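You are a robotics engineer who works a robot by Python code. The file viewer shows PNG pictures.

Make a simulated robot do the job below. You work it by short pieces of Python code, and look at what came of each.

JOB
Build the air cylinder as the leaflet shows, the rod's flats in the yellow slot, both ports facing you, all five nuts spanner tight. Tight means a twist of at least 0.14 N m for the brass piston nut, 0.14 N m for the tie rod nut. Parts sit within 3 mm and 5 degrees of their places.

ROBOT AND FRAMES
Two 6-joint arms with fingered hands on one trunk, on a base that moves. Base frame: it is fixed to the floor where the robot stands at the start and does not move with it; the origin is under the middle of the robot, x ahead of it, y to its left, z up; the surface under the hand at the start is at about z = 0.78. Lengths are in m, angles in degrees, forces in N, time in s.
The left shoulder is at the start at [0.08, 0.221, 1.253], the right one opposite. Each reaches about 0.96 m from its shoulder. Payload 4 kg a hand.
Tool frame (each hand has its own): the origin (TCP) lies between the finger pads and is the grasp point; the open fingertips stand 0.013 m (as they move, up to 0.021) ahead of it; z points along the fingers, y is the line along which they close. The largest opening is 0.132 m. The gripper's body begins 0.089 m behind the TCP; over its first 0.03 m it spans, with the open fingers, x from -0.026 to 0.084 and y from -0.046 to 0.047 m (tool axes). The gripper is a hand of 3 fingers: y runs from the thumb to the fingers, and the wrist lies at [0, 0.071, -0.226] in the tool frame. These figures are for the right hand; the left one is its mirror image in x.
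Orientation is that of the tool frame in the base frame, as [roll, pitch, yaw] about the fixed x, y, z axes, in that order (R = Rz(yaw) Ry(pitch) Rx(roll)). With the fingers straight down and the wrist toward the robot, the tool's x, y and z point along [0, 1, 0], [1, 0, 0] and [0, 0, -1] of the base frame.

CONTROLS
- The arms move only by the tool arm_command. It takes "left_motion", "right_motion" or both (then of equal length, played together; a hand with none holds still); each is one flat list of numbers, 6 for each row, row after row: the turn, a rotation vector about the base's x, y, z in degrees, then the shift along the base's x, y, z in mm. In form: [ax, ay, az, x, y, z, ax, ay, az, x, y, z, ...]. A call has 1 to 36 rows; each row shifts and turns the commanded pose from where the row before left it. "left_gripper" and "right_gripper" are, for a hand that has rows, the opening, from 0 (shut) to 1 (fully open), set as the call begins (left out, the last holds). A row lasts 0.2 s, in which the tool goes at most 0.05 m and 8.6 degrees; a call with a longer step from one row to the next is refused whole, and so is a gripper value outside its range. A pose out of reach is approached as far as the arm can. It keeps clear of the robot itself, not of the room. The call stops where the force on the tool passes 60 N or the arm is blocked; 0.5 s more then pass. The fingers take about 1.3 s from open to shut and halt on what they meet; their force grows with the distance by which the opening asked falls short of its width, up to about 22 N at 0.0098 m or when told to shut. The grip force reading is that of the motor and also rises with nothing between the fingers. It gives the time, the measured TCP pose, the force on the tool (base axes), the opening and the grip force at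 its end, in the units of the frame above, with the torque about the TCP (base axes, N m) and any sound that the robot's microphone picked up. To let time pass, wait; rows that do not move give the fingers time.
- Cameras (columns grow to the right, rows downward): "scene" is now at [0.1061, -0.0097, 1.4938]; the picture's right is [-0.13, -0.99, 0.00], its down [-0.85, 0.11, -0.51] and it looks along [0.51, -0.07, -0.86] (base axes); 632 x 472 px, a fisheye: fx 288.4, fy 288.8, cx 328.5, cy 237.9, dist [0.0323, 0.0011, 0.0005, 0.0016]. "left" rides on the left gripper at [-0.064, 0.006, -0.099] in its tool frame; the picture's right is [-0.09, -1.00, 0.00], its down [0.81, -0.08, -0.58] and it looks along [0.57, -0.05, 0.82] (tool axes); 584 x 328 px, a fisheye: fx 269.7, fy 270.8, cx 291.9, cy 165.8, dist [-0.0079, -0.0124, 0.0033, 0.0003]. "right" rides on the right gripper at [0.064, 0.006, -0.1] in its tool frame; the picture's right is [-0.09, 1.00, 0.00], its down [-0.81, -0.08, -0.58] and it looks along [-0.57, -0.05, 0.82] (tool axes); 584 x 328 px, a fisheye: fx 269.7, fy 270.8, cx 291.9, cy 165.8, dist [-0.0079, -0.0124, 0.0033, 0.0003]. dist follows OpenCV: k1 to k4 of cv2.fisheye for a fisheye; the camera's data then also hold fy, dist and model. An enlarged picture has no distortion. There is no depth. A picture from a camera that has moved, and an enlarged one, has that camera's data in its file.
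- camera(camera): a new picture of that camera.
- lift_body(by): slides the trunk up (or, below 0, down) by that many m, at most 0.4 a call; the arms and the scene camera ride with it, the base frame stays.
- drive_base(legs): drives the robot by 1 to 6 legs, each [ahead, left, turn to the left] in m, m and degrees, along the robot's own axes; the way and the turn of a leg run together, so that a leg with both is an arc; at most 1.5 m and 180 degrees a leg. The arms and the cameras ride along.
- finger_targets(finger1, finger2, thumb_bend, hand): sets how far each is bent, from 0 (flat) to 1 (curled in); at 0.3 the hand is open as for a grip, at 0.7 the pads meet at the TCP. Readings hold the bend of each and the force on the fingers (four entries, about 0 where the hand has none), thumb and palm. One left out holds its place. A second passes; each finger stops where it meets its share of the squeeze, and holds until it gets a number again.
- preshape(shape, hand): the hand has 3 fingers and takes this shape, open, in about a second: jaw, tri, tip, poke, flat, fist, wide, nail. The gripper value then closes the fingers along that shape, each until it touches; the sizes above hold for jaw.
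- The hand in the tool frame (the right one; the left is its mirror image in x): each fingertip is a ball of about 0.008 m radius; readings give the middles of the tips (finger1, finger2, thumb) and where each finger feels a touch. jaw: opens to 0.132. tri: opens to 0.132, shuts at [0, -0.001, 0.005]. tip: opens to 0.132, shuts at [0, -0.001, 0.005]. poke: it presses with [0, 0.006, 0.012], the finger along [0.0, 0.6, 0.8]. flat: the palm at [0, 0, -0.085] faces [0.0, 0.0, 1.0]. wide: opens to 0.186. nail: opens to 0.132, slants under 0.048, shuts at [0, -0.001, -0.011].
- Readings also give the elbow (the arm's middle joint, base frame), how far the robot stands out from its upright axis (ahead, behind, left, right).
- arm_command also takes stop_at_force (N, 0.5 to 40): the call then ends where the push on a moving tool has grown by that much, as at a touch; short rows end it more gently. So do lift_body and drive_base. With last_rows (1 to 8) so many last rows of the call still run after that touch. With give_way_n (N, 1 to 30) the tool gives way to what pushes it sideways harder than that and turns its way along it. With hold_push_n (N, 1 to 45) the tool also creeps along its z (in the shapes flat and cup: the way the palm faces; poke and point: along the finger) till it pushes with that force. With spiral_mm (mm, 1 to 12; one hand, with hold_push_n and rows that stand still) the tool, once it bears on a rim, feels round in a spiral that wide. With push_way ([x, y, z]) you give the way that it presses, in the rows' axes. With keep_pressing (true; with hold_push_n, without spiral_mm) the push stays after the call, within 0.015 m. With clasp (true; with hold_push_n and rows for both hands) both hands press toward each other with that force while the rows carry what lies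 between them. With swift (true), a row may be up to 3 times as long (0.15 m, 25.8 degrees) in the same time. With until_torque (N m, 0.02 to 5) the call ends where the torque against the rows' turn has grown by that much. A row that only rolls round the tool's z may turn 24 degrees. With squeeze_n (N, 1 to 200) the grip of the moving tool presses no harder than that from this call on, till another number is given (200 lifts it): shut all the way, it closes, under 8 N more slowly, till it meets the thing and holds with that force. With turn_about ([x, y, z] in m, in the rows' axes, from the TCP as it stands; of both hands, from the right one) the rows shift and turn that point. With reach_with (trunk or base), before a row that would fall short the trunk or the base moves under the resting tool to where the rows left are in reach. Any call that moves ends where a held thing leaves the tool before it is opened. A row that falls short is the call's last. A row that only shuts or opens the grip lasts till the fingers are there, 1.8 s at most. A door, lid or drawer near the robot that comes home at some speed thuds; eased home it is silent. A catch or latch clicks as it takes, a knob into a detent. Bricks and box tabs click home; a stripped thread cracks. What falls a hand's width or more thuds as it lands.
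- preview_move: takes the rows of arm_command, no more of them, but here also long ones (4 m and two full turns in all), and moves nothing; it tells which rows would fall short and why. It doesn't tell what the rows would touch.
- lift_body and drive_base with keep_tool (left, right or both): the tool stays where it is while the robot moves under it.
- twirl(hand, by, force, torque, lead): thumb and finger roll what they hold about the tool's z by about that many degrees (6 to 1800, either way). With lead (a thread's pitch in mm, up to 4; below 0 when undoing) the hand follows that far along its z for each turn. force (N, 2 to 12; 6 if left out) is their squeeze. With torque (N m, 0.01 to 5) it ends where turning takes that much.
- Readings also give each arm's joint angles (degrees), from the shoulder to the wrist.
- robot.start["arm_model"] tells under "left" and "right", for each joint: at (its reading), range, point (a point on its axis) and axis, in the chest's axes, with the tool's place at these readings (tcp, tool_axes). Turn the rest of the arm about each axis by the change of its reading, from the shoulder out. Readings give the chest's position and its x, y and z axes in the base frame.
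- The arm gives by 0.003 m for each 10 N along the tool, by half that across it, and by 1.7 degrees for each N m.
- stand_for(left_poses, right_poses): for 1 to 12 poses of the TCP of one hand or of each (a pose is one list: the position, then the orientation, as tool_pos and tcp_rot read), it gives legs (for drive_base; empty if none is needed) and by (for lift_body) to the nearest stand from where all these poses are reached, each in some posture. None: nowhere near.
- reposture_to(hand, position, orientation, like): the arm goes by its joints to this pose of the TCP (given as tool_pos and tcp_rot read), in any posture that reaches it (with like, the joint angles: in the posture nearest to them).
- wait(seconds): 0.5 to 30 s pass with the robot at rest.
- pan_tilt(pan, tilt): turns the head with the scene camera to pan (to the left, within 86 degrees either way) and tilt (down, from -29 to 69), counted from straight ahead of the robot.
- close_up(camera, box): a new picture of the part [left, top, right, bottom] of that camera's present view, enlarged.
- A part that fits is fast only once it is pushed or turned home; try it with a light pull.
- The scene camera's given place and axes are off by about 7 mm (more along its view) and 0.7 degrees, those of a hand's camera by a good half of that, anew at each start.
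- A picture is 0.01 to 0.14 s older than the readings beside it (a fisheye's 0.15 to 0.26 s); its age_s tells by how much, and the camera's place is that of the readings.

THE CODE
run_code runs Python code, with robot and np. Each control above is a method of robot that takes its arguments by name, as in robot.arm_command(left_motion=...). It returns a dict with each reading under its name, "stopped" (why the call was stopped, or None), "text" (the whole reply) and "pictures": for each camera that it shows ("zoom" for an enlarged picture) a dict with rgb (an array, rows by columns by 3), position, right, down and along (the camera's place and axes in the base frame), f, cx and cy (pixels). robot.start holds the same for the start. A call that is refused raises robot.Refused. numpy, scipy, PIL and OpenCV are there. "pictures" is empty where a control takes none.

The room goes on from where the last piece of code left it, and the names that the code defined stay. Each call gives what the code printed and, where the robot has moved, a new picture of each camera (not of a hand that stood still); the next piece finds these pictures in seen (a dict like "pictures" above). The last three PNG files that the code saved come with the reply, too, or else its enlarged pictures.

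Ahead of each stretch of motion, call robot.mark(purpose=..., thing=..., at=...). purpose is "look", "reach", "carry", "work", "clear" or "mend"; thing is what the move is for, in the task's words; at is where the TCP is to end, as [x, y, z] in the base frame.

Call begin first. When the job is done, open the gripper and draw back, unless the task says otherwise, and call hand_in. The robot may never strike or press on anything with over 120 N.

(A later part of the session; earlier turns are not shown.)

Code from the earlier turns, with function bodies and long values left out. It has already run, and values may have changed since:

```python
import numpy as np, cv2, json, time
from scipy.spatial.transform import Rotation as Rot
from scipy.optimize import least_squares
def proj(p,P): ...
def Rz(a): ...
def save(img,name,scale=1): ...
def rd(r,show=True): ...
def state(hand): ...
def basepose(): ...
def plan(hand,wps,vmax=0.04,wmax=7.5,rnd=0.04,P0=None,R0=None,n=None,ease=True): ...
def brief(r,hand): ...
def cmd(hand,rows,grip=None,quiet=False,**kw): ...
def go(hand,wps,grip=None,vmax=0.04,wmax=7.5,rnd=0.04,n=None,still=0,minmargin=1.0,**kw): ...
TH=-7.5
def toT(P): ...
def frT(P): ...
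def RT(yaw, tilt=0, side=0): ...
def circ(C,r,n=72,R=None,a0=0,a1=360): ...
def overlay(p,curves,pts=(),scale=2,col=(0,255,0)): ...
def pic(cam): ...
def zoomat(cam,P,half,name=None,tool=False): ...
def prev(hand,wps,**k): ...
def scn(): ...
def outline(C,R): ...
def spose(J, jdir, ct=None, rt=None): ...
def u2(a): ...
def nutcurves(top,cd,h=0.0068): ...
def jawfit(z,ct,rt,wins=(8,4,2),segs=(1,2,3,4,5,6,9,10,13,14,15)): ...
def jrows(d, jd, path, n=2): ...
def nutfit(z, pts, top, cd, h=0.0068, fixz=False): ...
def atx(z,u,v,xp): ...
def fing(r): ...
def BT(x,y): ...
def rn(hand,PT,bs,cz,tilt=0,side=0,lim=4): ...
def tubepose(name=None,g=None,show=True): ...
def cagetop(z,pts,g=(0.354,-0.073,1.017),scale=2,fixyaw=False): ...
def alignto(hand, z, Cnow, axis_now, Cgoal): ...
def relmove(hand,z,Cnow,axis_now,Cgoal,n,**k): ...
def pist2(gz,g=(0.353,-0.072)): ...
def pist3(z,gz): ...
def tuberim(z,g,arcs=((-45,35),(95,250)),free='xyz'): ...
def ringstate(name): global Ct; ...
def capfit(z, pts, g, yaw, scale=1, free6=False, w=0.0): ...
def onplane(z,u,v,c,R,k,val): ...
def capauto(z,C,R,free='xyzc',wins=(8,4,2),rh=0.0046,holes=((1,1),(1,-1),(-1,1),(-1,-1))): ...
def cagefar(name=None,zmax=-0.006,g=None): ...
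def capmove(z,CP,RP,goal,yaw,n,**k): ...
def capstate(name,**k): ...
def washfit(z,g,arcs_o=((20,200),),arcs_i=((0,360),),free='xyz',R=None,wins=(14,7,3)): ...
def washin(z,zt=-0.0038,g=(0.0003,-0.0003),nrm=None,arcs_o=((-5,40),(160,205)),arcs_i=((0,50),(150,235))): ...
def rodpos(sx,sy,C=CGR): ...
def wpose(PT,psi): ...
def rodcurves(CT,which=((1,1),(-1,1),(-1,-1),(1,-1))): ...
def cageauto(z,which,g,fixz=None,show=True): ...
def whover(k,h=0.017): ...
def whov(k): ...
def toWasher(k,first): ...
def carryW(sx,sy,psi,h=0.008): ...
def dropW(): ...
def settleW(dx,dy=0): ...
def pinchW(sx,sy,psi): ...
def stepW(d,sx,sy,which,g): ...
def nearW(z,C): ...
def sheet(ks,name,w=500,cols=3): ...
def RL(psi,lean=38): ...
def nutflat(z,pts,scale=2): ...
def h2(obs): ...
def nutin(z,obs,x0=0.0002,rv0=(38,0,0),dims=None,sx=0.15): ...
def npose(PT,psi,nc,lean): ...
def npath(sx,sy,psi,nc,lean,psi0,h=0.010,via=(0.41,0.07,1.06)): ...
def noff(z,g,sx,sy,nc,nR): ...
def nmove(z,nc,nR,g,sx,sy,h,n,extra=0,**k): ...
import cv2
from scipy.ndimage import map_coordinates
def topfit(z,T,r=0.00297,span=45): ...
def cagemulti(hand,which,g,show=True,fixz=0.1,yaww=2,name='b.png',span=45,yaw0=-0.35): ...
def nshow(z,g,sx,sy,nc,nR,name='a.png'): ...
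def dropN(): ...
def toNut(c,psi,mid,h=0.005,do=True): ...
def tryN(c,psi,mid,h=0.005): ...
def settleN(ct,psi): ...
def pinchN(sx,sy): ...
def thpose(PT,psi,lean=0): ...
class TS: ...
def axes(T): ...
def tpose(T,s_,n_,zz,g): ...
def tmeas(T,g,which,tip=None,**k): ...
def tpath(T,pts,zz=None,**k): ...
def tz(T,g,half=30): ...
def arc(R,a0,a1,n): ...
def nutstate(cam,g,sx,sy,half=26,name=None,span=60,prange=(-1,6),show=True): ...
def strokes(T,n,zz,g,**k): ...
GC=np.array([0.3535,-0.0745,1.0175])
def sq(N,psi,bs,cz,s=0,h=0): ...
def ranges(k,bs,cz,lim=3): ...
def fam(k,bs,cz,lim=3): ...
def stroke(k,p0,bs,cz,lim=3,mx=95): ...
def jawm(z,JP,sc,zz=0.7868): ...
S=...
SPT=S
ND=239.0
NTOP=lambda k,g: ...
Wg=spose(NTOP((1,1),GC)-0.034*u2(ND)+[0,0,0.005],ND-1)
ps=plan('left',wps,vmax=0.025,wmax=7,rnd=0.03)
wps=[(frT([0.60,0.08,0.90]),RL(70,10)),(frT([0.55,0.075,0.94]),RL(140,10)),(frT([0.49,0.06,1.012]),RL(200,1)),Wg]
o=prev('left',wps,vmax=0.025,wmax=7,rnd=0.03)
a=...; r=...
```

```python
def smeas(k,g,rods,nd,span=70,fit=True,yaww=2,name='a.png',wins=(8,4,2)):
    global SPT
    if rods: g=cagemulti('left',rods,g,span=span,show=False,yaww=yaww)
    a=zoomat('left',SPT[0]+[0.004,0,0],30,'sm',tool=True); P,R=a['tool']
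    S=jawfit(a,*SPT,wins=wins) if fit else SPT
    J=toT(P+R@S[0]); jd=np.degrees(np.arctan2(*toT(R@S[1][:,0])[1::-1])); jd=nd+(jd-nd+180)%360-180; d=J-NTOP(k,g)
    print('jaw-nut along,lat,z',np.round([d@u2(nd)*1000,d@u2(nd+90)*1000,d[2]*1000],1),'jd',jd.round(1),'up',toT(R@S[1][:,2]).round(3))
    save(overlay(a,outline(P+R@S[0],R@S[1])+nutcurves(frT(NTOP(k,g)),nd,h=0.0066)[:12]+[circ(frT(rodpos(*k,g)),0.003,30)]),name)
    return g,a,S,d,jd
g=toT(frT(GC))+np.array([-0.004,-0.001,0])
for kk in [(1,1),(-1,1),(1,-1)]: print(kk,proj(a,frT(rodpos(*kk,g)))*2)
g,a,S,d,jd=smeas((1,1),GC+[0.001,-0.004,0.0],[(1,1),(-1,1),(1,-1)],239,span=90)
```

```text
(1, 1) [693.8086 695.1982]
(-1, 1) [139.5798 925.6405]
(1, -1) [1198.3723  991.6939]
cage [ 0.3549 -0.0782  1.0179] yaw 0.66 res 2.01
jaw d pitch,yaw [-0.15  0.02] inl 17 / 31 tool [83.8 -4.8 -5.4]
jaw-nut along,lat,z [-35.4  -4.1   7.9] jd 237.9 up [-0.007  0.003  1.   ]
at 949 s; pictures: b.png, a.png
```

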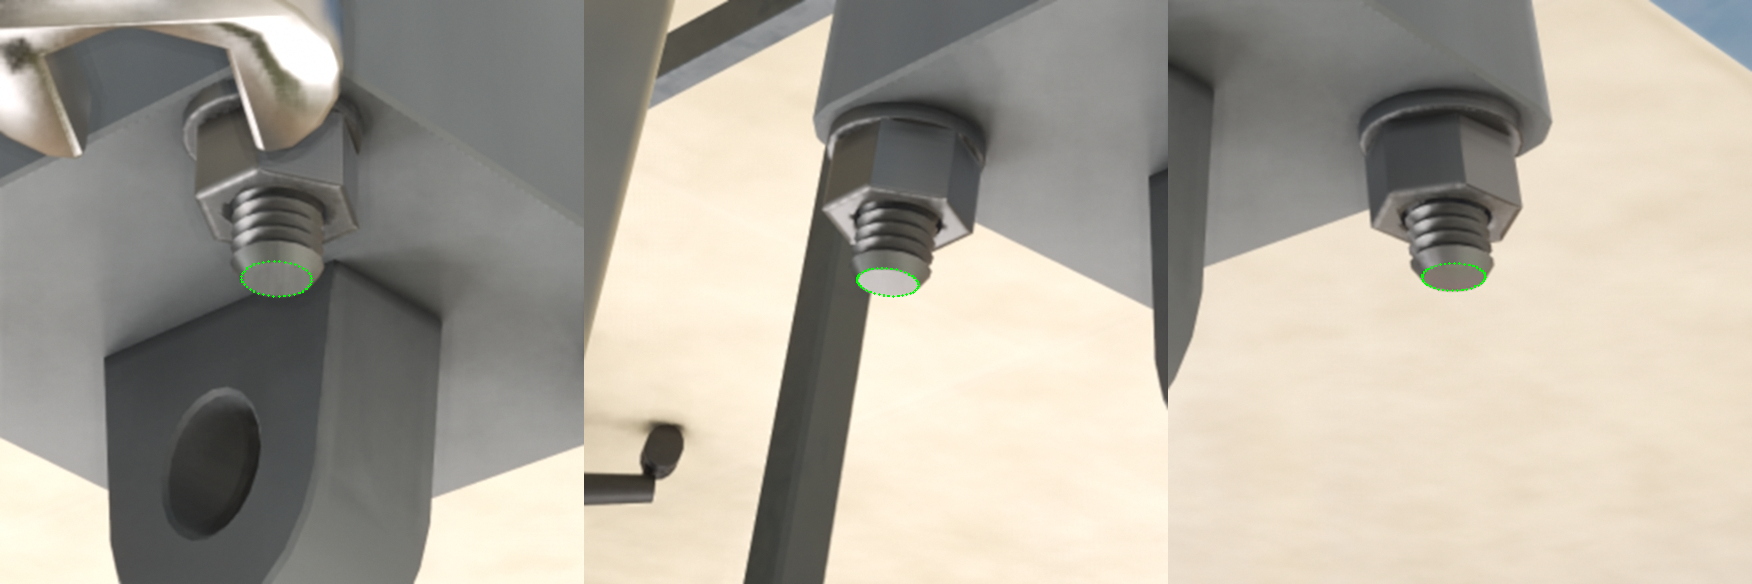

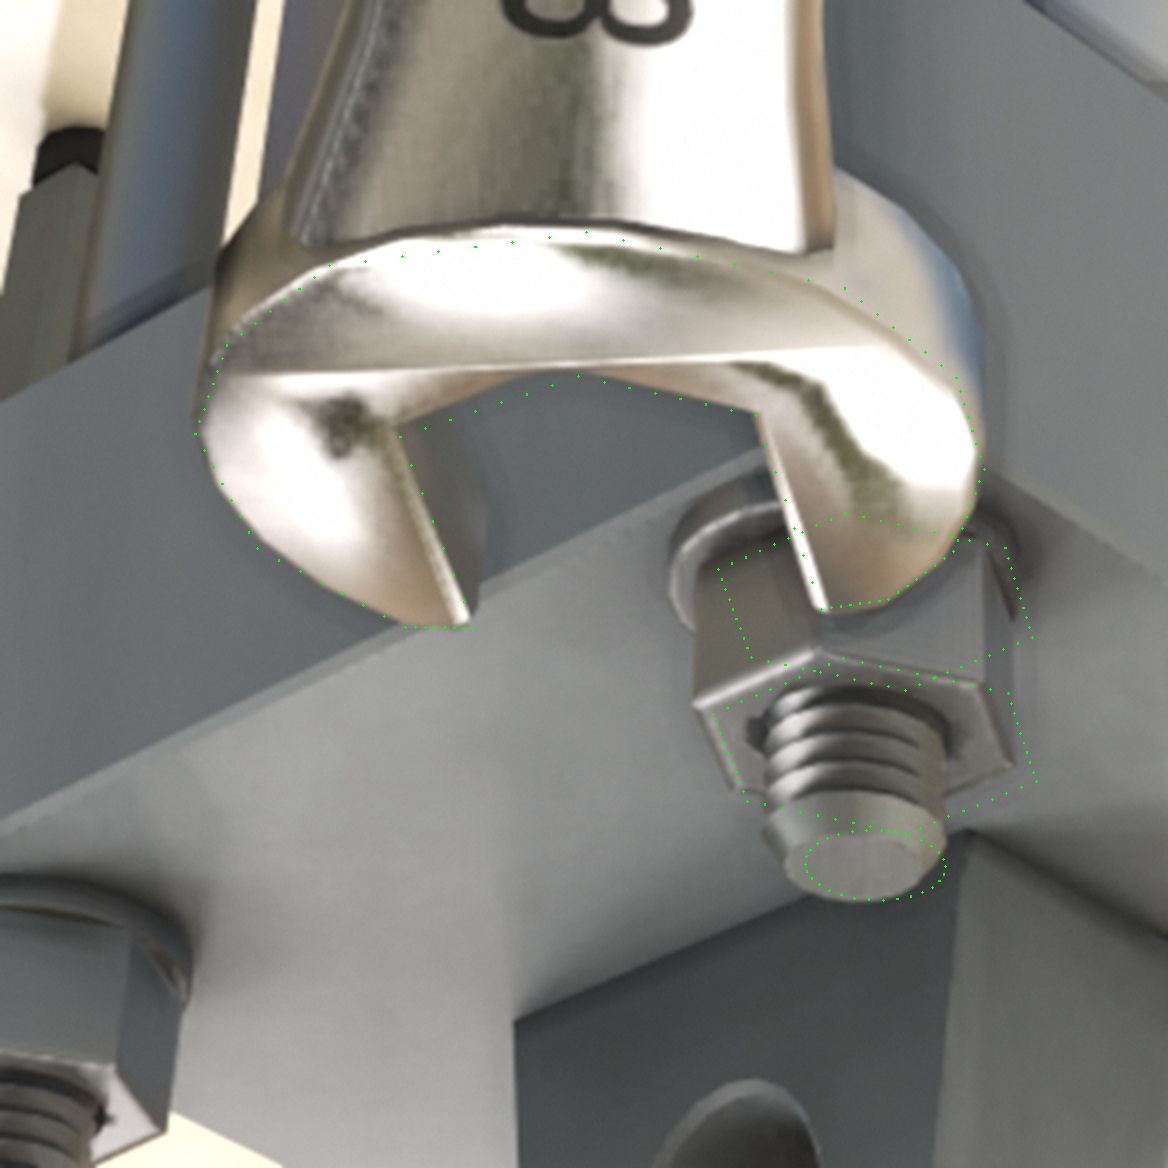

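```python
def cagefree(rods,g,yaw=0.0,span=70,zprior=None,zw=0.1):
    obs=[];ims=[]
    rp=lambda k,c,y:c+Rz(TH+y)@np.array([k[0]*0.02825,k[1]*0.02825,0])
    for k in rods:
        T=rp(k,frT(g),yaw); z=zoomat('left',T,22); C,rr,i=topfit(z,T,span=span)
        ims.append(overlay(z,[circ(C,rr,40)],scale=1))
        if i['inl']>=50: obs.append((z,proj(z,C),k))
        else: print('rod',k,'left out',i)
    g0=frT(g); zp=g[2] if zprior is None else zprior
    def f(x): return np.concatenate([(proj(z,rp(k,g0+x[:3]/1000,x[3]))-uv)*800/z['f'] for z,uv,k in obs]+[[(x[3]-yaw)*(0.05 if len(obs)>2 else 0.5),(x[2]+(g[2]-zp)*1000)*zw]])
    s=least_squares(f,np.r_[0,0,0,yaw]); c=toT(g0+s.x[:3]/1000); print('cage',c,'yaw',s.x[3].round(2),'res',np.abs(s.fun).max().round(2))
    H=max(i.shape[0] for i in ims); save(np.hstack([np.pad(i,((0,H-i.shape[0]),(0,0),(0,0))) for i in ims]),'b.png')
    return c,s.x[3]
def rodP(k,g,yaw): return g+Rz(yaw)@np.array([k[0]*0.02825,k[1]*0.02825,0])
PROT=0.0054
def nutedge(z,top,cd,skip=()):
    im=cv2.GaussianBlur(z['rgb'].astype(np.float32),(0,0),1.0); o=np.array(z['position'])
    def curves(cd,dz):
        t=top+[0,0,dz/1000]; V=lambda k,zz:t+frT(0.00752*u2(cd+60*k))-[0,0,zz]; cv=[]
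        for k in range(6):
            cv.append(np.linspace(V(k,0),V(k+1,0),12)[1:-1])
            if (frT(u2(cd+60*k+30))@(o-V(k,0))>0) or (frT(u2(cd+60*k-30))@(o-V(k,0))>0): cv.append(np.linspace(V(k,0),V(k,0.0066),12)[1:-1])
        return cv
    def score(cd,dz):
        cv=curves(cd,dz); uv=proj(z,np.vstack(cv)).reshape(len(cv),10,2); t=uv[:,-1]-uv[:,0]; nr=np.c_[t[:,1],-t[:,0]]/np.linalg.norm(t,axis=1)[:,None]
        def sm(q): q=q.reshape(-1,2); return np.stack([map_coordinates(im[...,k],[q[:,1],q[:,0]],order=1,mode='nearest') for k in range(3)],-1)
        return np.minimum(np.linalg.norm(sm(uv+nr[:,None]*1.8)-sm(uv-nr[:,None]*1.8),axis=1),25).mean()
    b=max((score(c,dz),c,dz) for c in np.arange(cd-8,cd+8.1,0.5) for dz in np.arange(-0.6,0.61,0.15)); return b
def smeas(k,g,yaw,rods,nd,span=70,fit=True,name='a.png',wins=(8,4,2),cdfit=True,zprior=None,zw=0.1):
    if rods: g,yaw=cagefree(rods,g,yaw,span,zprior,zw)
    a=zoomat('left',SPT[0]+[0.006,0,0],30,'sm',tool=True); P,R=a['tool']
    S=jawfit(a,*SPT,wins=wins) if fit else SPT
    N=rodP(k,g,yaw)-[0,0,PROT]
    if cdfit:
        sc,nd2,dz=nutedge(a,frT(N),nd); print('nut dir',round(nd2,1),'dz',round(dz,2),'score',round(sc,1))
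    J=toT(P+R@S[0]); jd=np.degrees(np.arctan2(*toT(R@S[1][:,0])[1::-1])); jd=nd+(jd-nd+180)%360-180; d=J-N
    print('jaw-nut along,lat,z',np.round([d@u2(nd)*1000,d@u2(nd+90)*1000,d[2]*1000],1),'jd',jd.round(1),'up',toT(R@S[1][:,2]).round(3))
    save(overlay(a,outline(P+R@S[0],R@S[1])+nutcurves(frT(N),nd,h=0.0066)[:12:2]+[circ(frT(N+[0,0,PROT]),0.003,30)]),name)
    return g,yaw,a,S,d,jd
g,yw,a,S,d,jd=smeas((1,1),g,0.6,[(1,1),(-1,1),(1,-1)],240)
```

```text
cage [ 0.3549 -0.0783  1.0179] yaw 1.04 res 0.53
jaw d pitch,yaw [-0.14  0.  ] inl 22 / 31 tool [83.8 -4.8 -5.4]
nut dir 239.5 dz -0.15 score 17.9
jaw-nut along,lat,z [-35.3  -2.6   8.3] jd 237.9 up [-0.007  0.003  1.   ]
at 949 s; pictures: b.png, a.png
```

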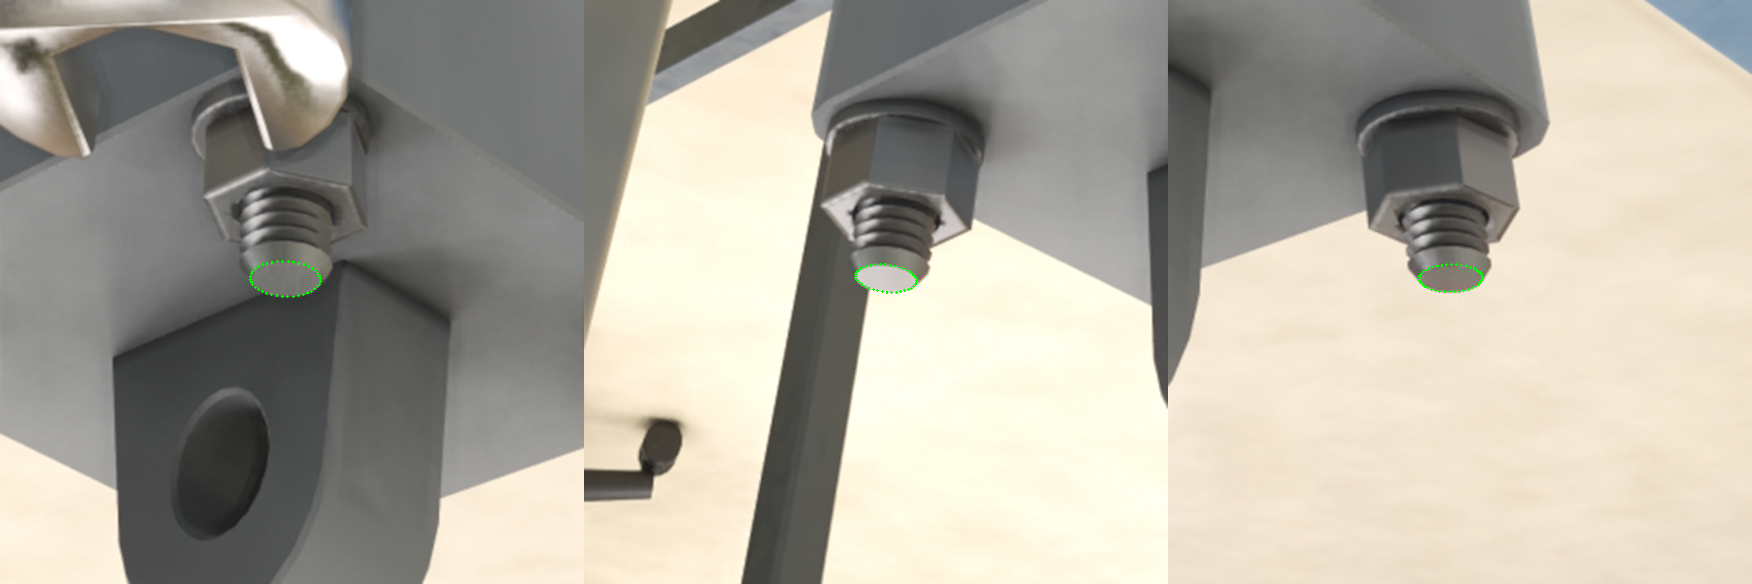

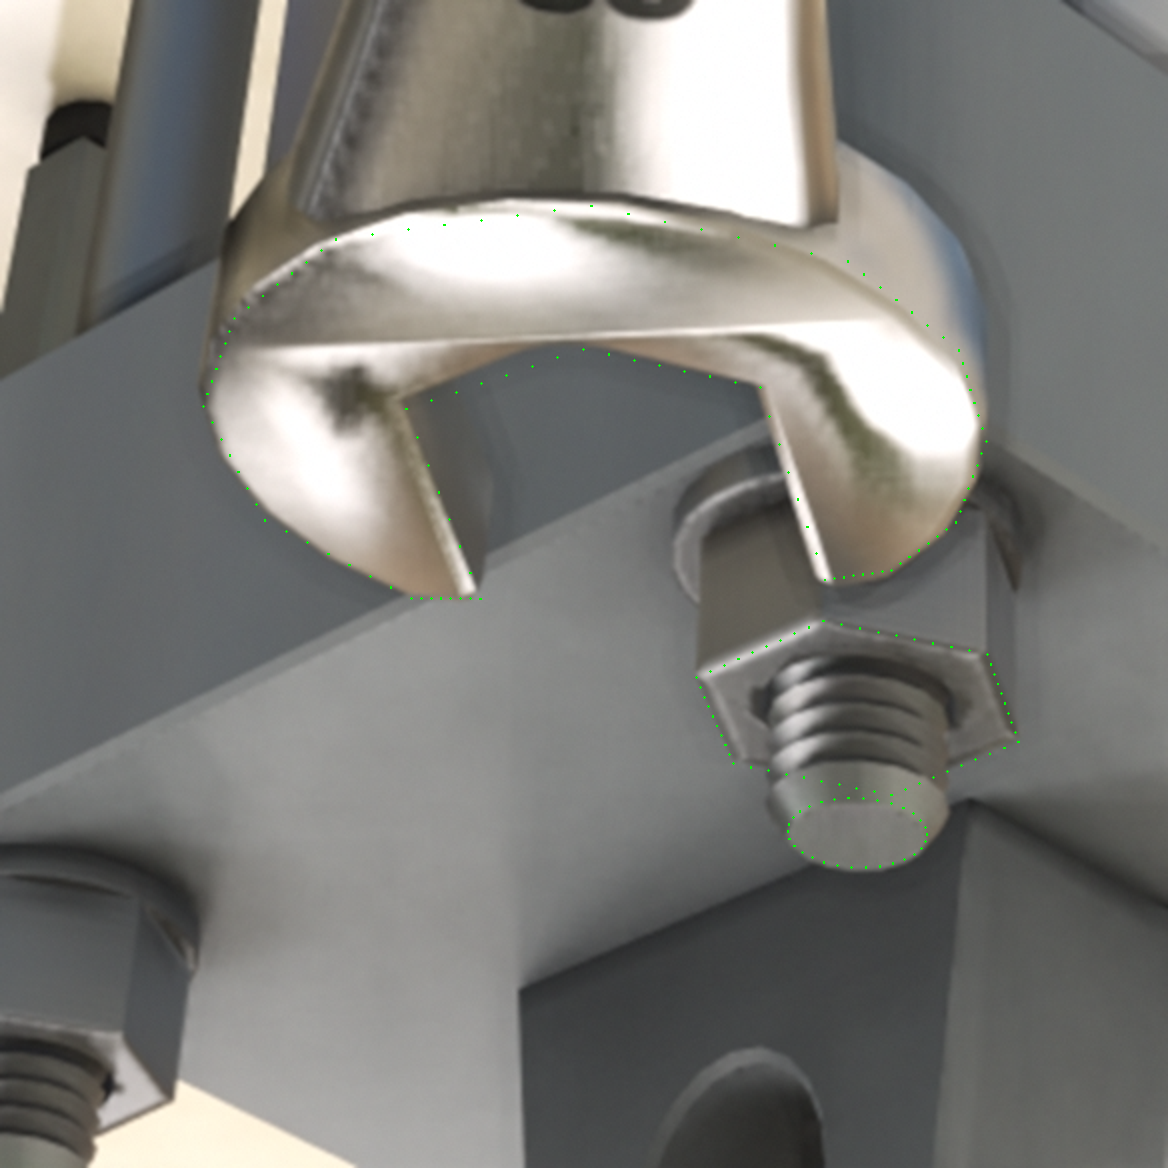

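```python
SPT=S; ND=239.5
def jo(al,lat,z,nd): return (al*u2(nd)+lat*u2(nd+90)+np.array([0,0,z]))/1000
robot.mark(purpose='work',thing='spanner on the far-left tie rod nut',at=spose(rodP((1,1),g,yw)-[0,0,0.004],ND)[0].tolist())
r=cmd('left',jrows(d,jd,[(jo(-24,0,3,ND),ND),(jo(-16.5,0,2,ND),ND)],n=3),stop_at_force=3)
g,yw,a,S,d,jd=smeas((1,1),g,yw,[(1,1),(-1,1),(1,-1)],ND)
```

```text
t 950.9 stopped: None | left pos [0.4489, -0.031, 1.0064] rot [177.2, -1.6, -144.3] F [0.5, 2.7, -0.4] M [0.04, -0.05, -0.1] open 0.0045 grip 16.1 ff [6.2, 7.0, 0.1, 0.0, 23.0, 0.0] q [-14.8, -16.6, 0.0, 116.2, 21.4, -68.8, 146.2]
   > left_touch: [[-0.0098, 0.0044, -0.0039], [0.0142, 0.0052, -0.0026], [-0.0001, -0.0089, -0.0045]]
   > left joints allow a turn about the tool's z of: [70.0, -20.0]
   > stops so far: 1
cage [ 0.3516 -0.0765  1.0176] yaw -0.42 res 0.74
jaw d pitch,yaw [-0.09  0.11] inl 19 / 32 tool [83.9 -4.7 -5.2]
nut dir 238.5 dz -0.6 score 15.6
jaw-nut along,lat,z [-16.    1.7   1.9] jd 239.3 up [-0.    -0.004  1.   ]
at 951 s; pictures: scene, left, b.png, a.png
```

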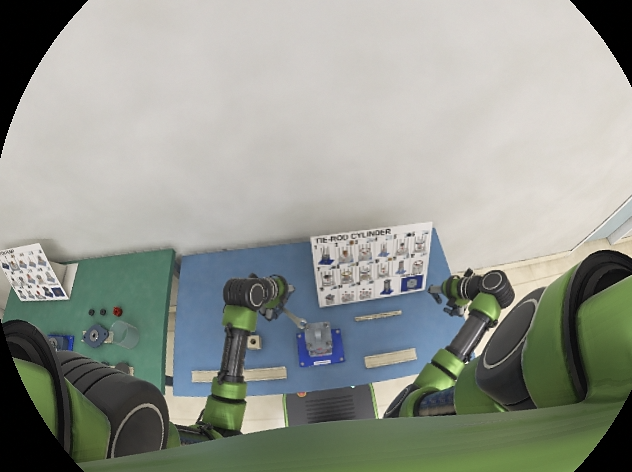

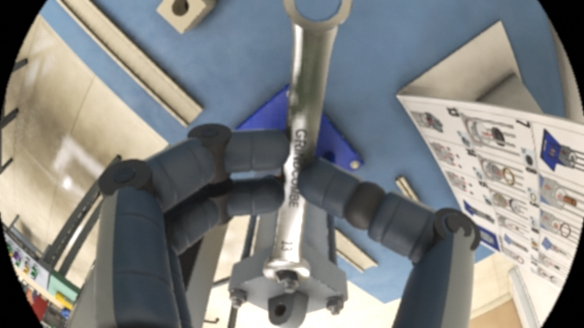

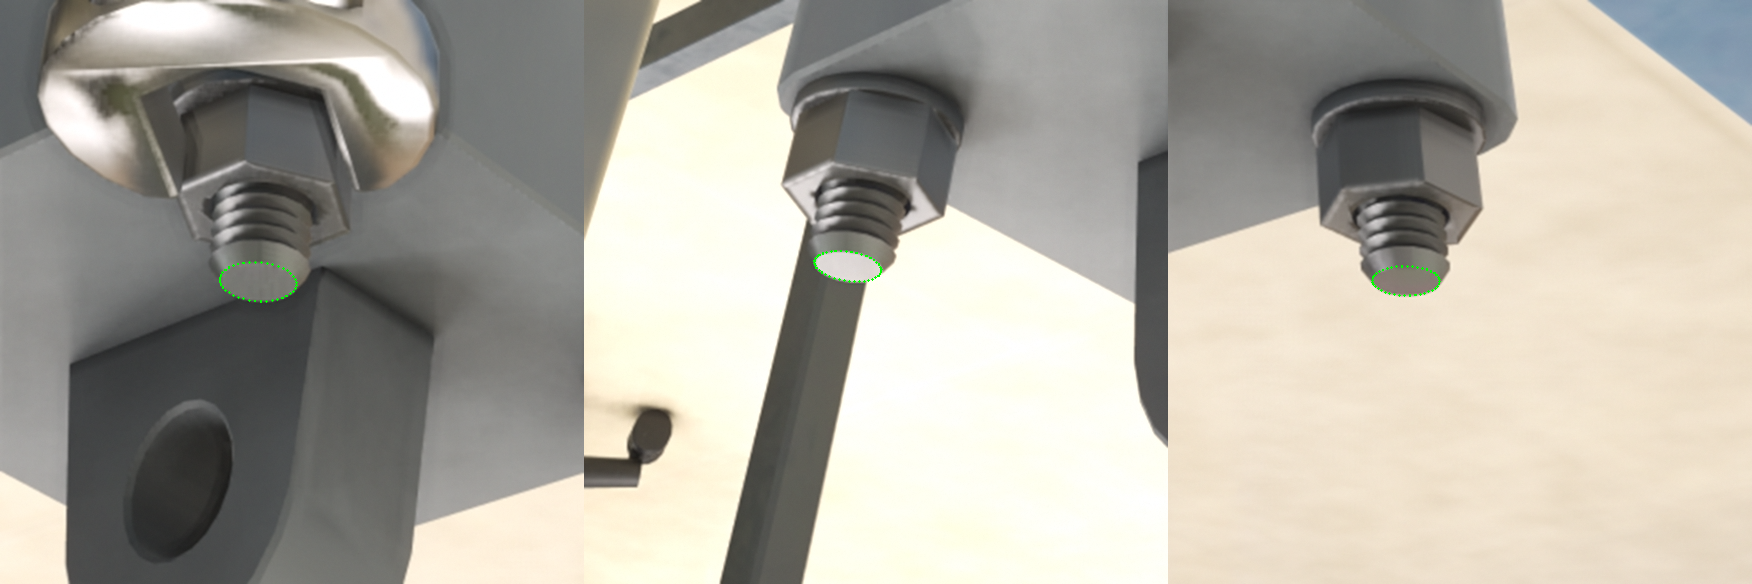

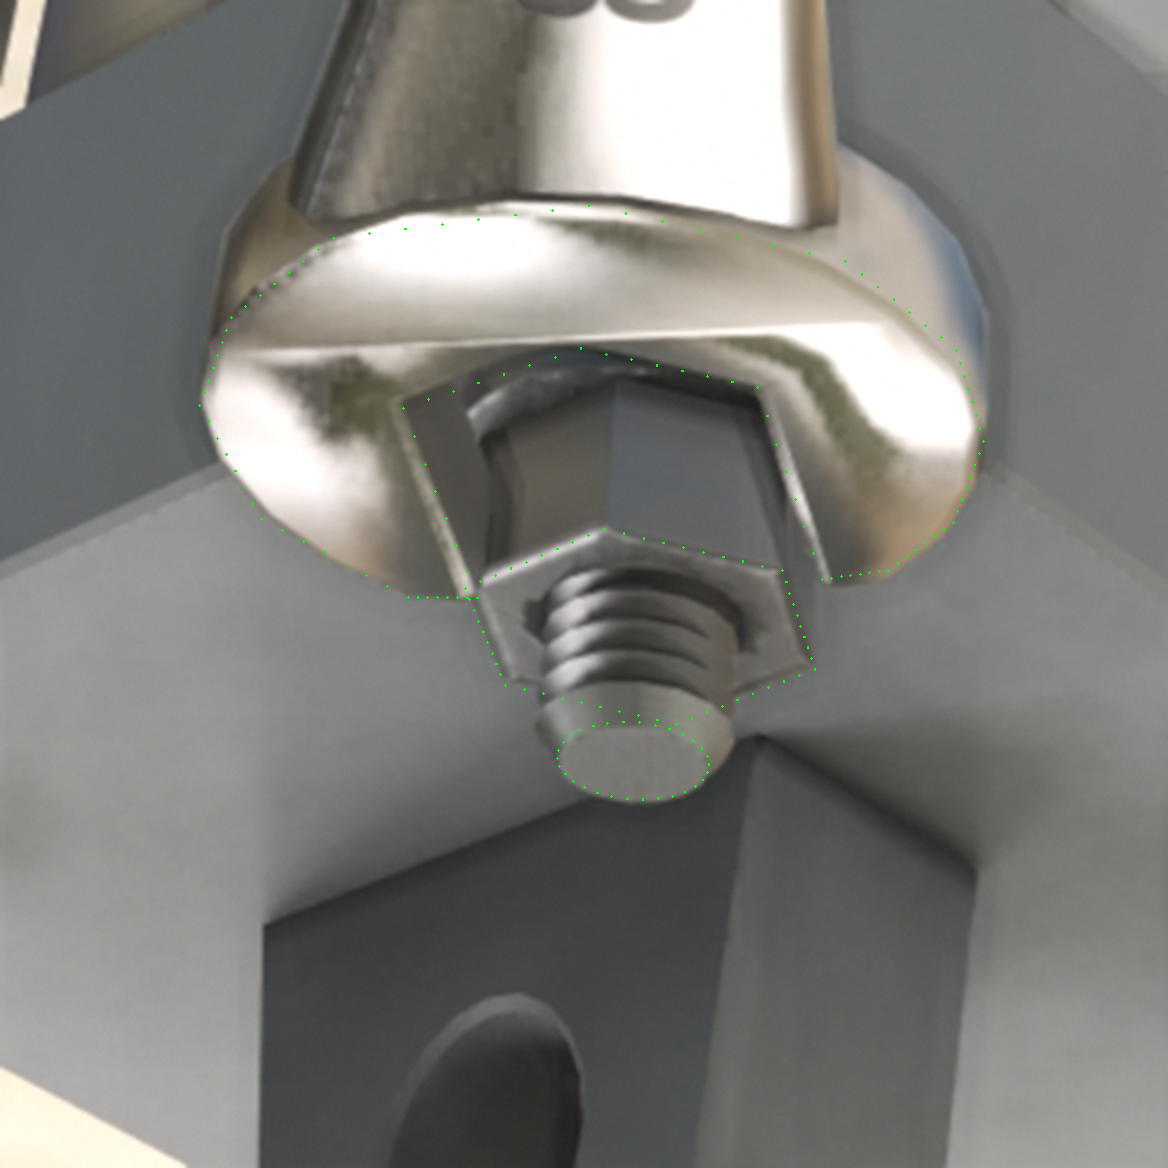

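```python
ND=238.8
r=cmd('left',jrows(d,jd,[(jo(-16.0,-0.2,1.8,ND),ND)],n=3),stop_at_force=4)
g,yw,a,S,d,jd=smeas((1,1),g,yw,[(1,1),(-1,1),(1,-1)],ND)
```

```text
t 951.9 stopped: None | left pos [0.4481, -0.0313, 1.0071] rot [177.2, -1.6, -144.4] F [-0.2, 0.1, -0.1] M [0.04, -0.01, -0.02] open 0.0045 grip 15.7 ff [6.4, 5.7, 0.1, 0.0, 23.8, 0.0] q [-14.8, -16.7, 0.0, 116.4, 21.5, -68.9, 146.0]
   > left_touch: [[-0.0108, 0.0054, -0.0037], [0.0136, 0.0039, -0.0027], [0.0005, -0.0077, -0.0053]]
   > left joints allow a turn about the tool's z of: [70.0, -20.0]
   > stops so far: 1
cage [ 0.3519 -0.0754  1.0186] yaw -0.38 res 0.54
jaw d pitch,yaw [-0.21  0.18] inl 15 / 26 tool [83.9 -4.6 -5.1]
nut dir 239.3 dz -0.6 score 16.4
jaw-nut along,lat,z [-14.2   1.4   1.9] jd 239.0 up [-0.002 -0.003  1.   ]
at 952 s; pictures: scene, b.png, a.png
```

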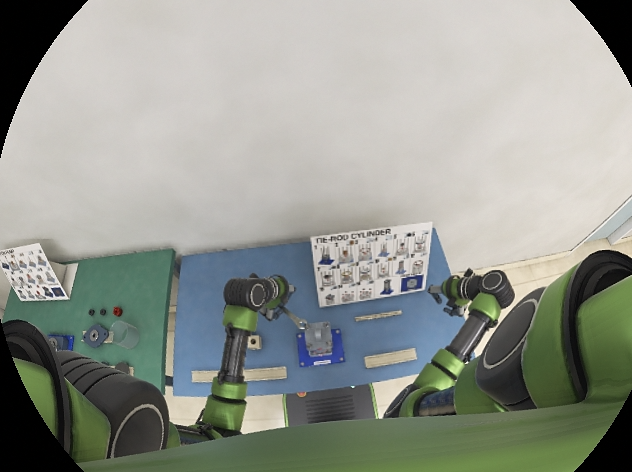

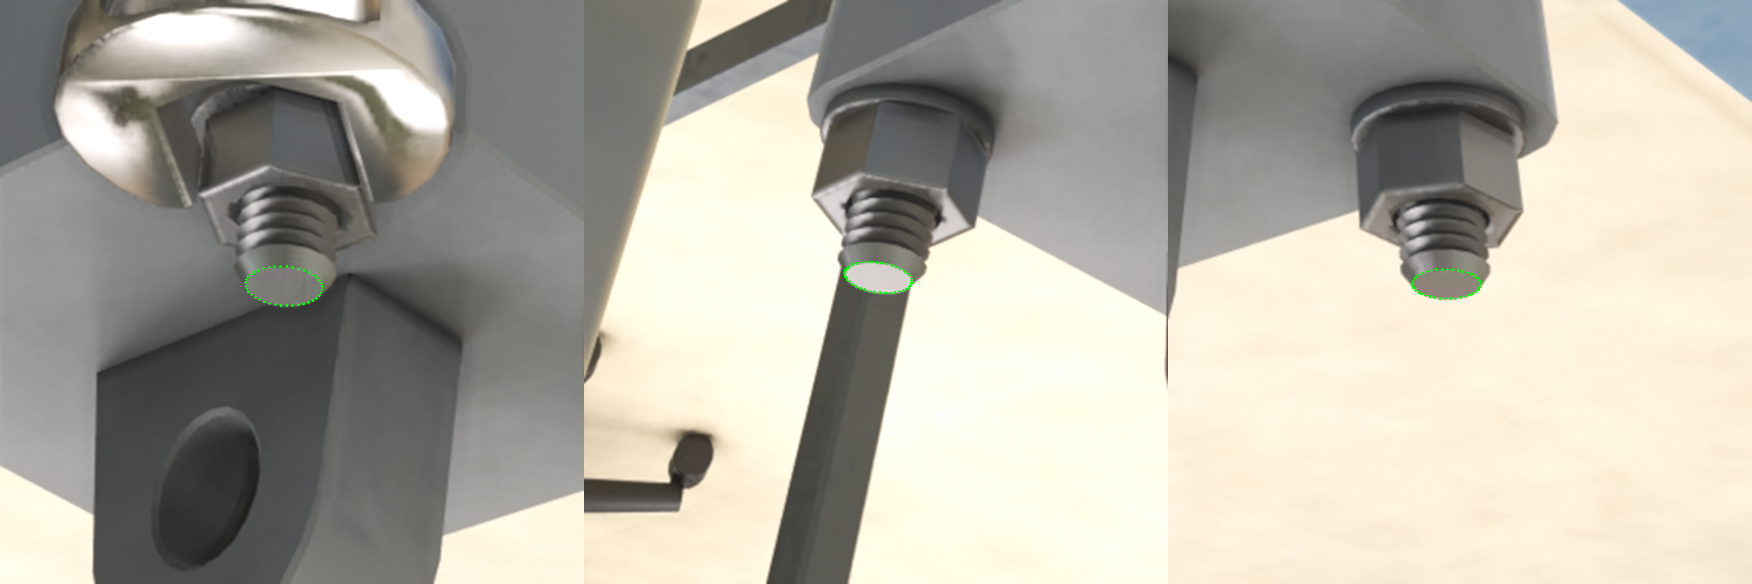

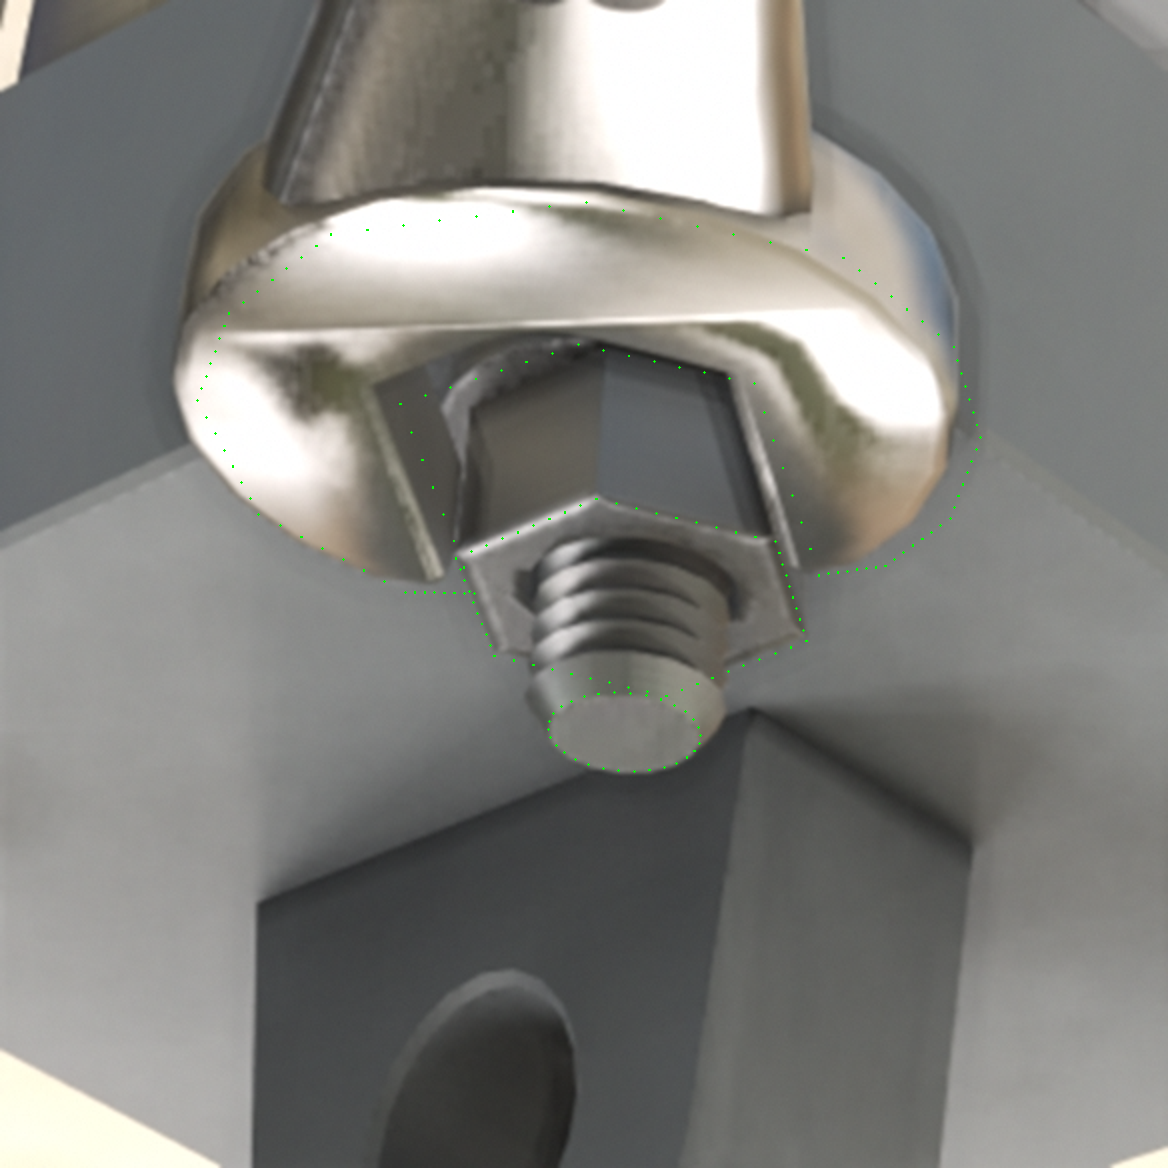

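```python
def jawfit2(z,ct,rt,rng=1.6,segs=None):
    P,R=z['tool']; gp=np.array([0,-0.001,-0.004]); im=cv2.GaussianBlur(z['rgb'].astype(np.float32),(0,0),1.0)
    def pose(x):
        W=Rot.from_rotvec(np.radians([0,x[0],x[1]])).as_matrix(); return gp+W@(ct-gp),W@rt
    segs_=segs or (1,2,3,4,5,6,9,10,13,14,15)
    def score(x):
        c,r_=pose(x); o=outline(P+R@c,R@r_); cv=[o[k][1:-1] for k in segs_]; n=len(cv[0])
        uv=proj(z,np.vstack(cv)).reshape(len(cv),n,2); t=uv[:,-1]-uv[:,0]; nr=np.c_[t[:,1],-t[:,0]]/np.linalg.norm(t,axis=1)[:,None]
        def sm(q): q=q.reshape(-1,2); return np.stack([map_coordinates(im[...,k],[q[:,1],q[:,0]],order=1,mode='nearest') for k in range(3)],-1)
        return np.minimum(np.linalg.norm(sm(uv+nr[:,None]*1.8)-sm(uv-nr[:,None]*1.8),axis=1),45).mean()
    b=max((score((p,y)),p,y) for p in np.arange(-rng,rng+.01,0.16) for y in np.arange(-rng,rng+.01,0.1))
    b=max((score((p,y)),p,y) for p in b[1]+np.arange(-.16,.17,0.04) for y in b[2]+np.arange(-.1,.11,0.025))
    c,r_=pose(b[1:]); print('jaw d pitch,yaw',np.round(b[1:],2),'score',round(b[0],1),'tool',(c*1000).round(1)); return c,r_
jawfit_old=jawfit
def jawfit(z,ct,rt,wins=None): return jawfit2(z,ct,rt)
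g,yw,a,S,d,jd=smeas((1,1),g,yw,[],ND,name='c.png')
SPT=S
lat=d@u2(ND+90)*1000
if abs(lat)<0.8:
    r=cmd('left',jrows(d,jd,[(jo(-10,0,1.5,ND),ND),(jo(-5,0,1.4,ND),ND),(jo(0.3,0,1.4,ND),ND)],n=3),stop_at_force=3)
    g,yw,a,S,d,jd=smeas((1,1),g,yw,[(1,1),(-1,1),(1,-1)],ND)
```

```text
jaw d pitch,yaw [-0.8  1. ] score 28.8 tool [83.9 -3.4 -4.2]
nut dir 238.8 dz -0.6 score 16.9
jaw-nut along,lat,z [-14.4   0.2   1.1] jd 238.2 up [-0.009 -0.009  1.   ]
t 954.6 stopped: stopped in row 9 (left hand): the force on the tool changed by as much as was asked; the commanded pose now lies on the row's line, as far along as the tool got | left pos [0.4408, -0.0414, 1.0076] rot [177.2, -1.6, -144.3] F [-0.2, 0.5, 0.0] M [0.02, -0.02, -0.01] open 0.0045 grip 16.0 ff [6.2, 6.2, 0.1, 0.1, 24.3, 0.0] q [-17.4, -17.3, 0.0, 116.9, 20.1, -68.0, 148.7]
   > left_touch: [[-0.0121, 0.004, -0.0038], [0.0131, 0.005, -0.003], [0.0005, -0.0082, -0.0049]]
   > left joints allow a turn about the tool's z of: [80.0, -10.0]
   > stops so far: 1
   > stopped in row 9 (left hand): the force on the tool changed by as much as was asked; the commanded pose now lies on the row's line, as far along as the tool got
cage [ 0.3533 -0.0752  1.0187] yaw -0.31 res 0.7
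jaw d pitch,yaw [ 0.32 -0.52] score 24.0 tool [83.9 -4.1 -4.7]
nut dir 243.3 dz -0.15 score 12.8
jaw-nut along,lat,z [-1.  -0.4  2.2] jd 238.8 up [-0.005 -0.008  1.   ]
at 955 s; pictures: scene, left, c.png, b.png, a.png
```

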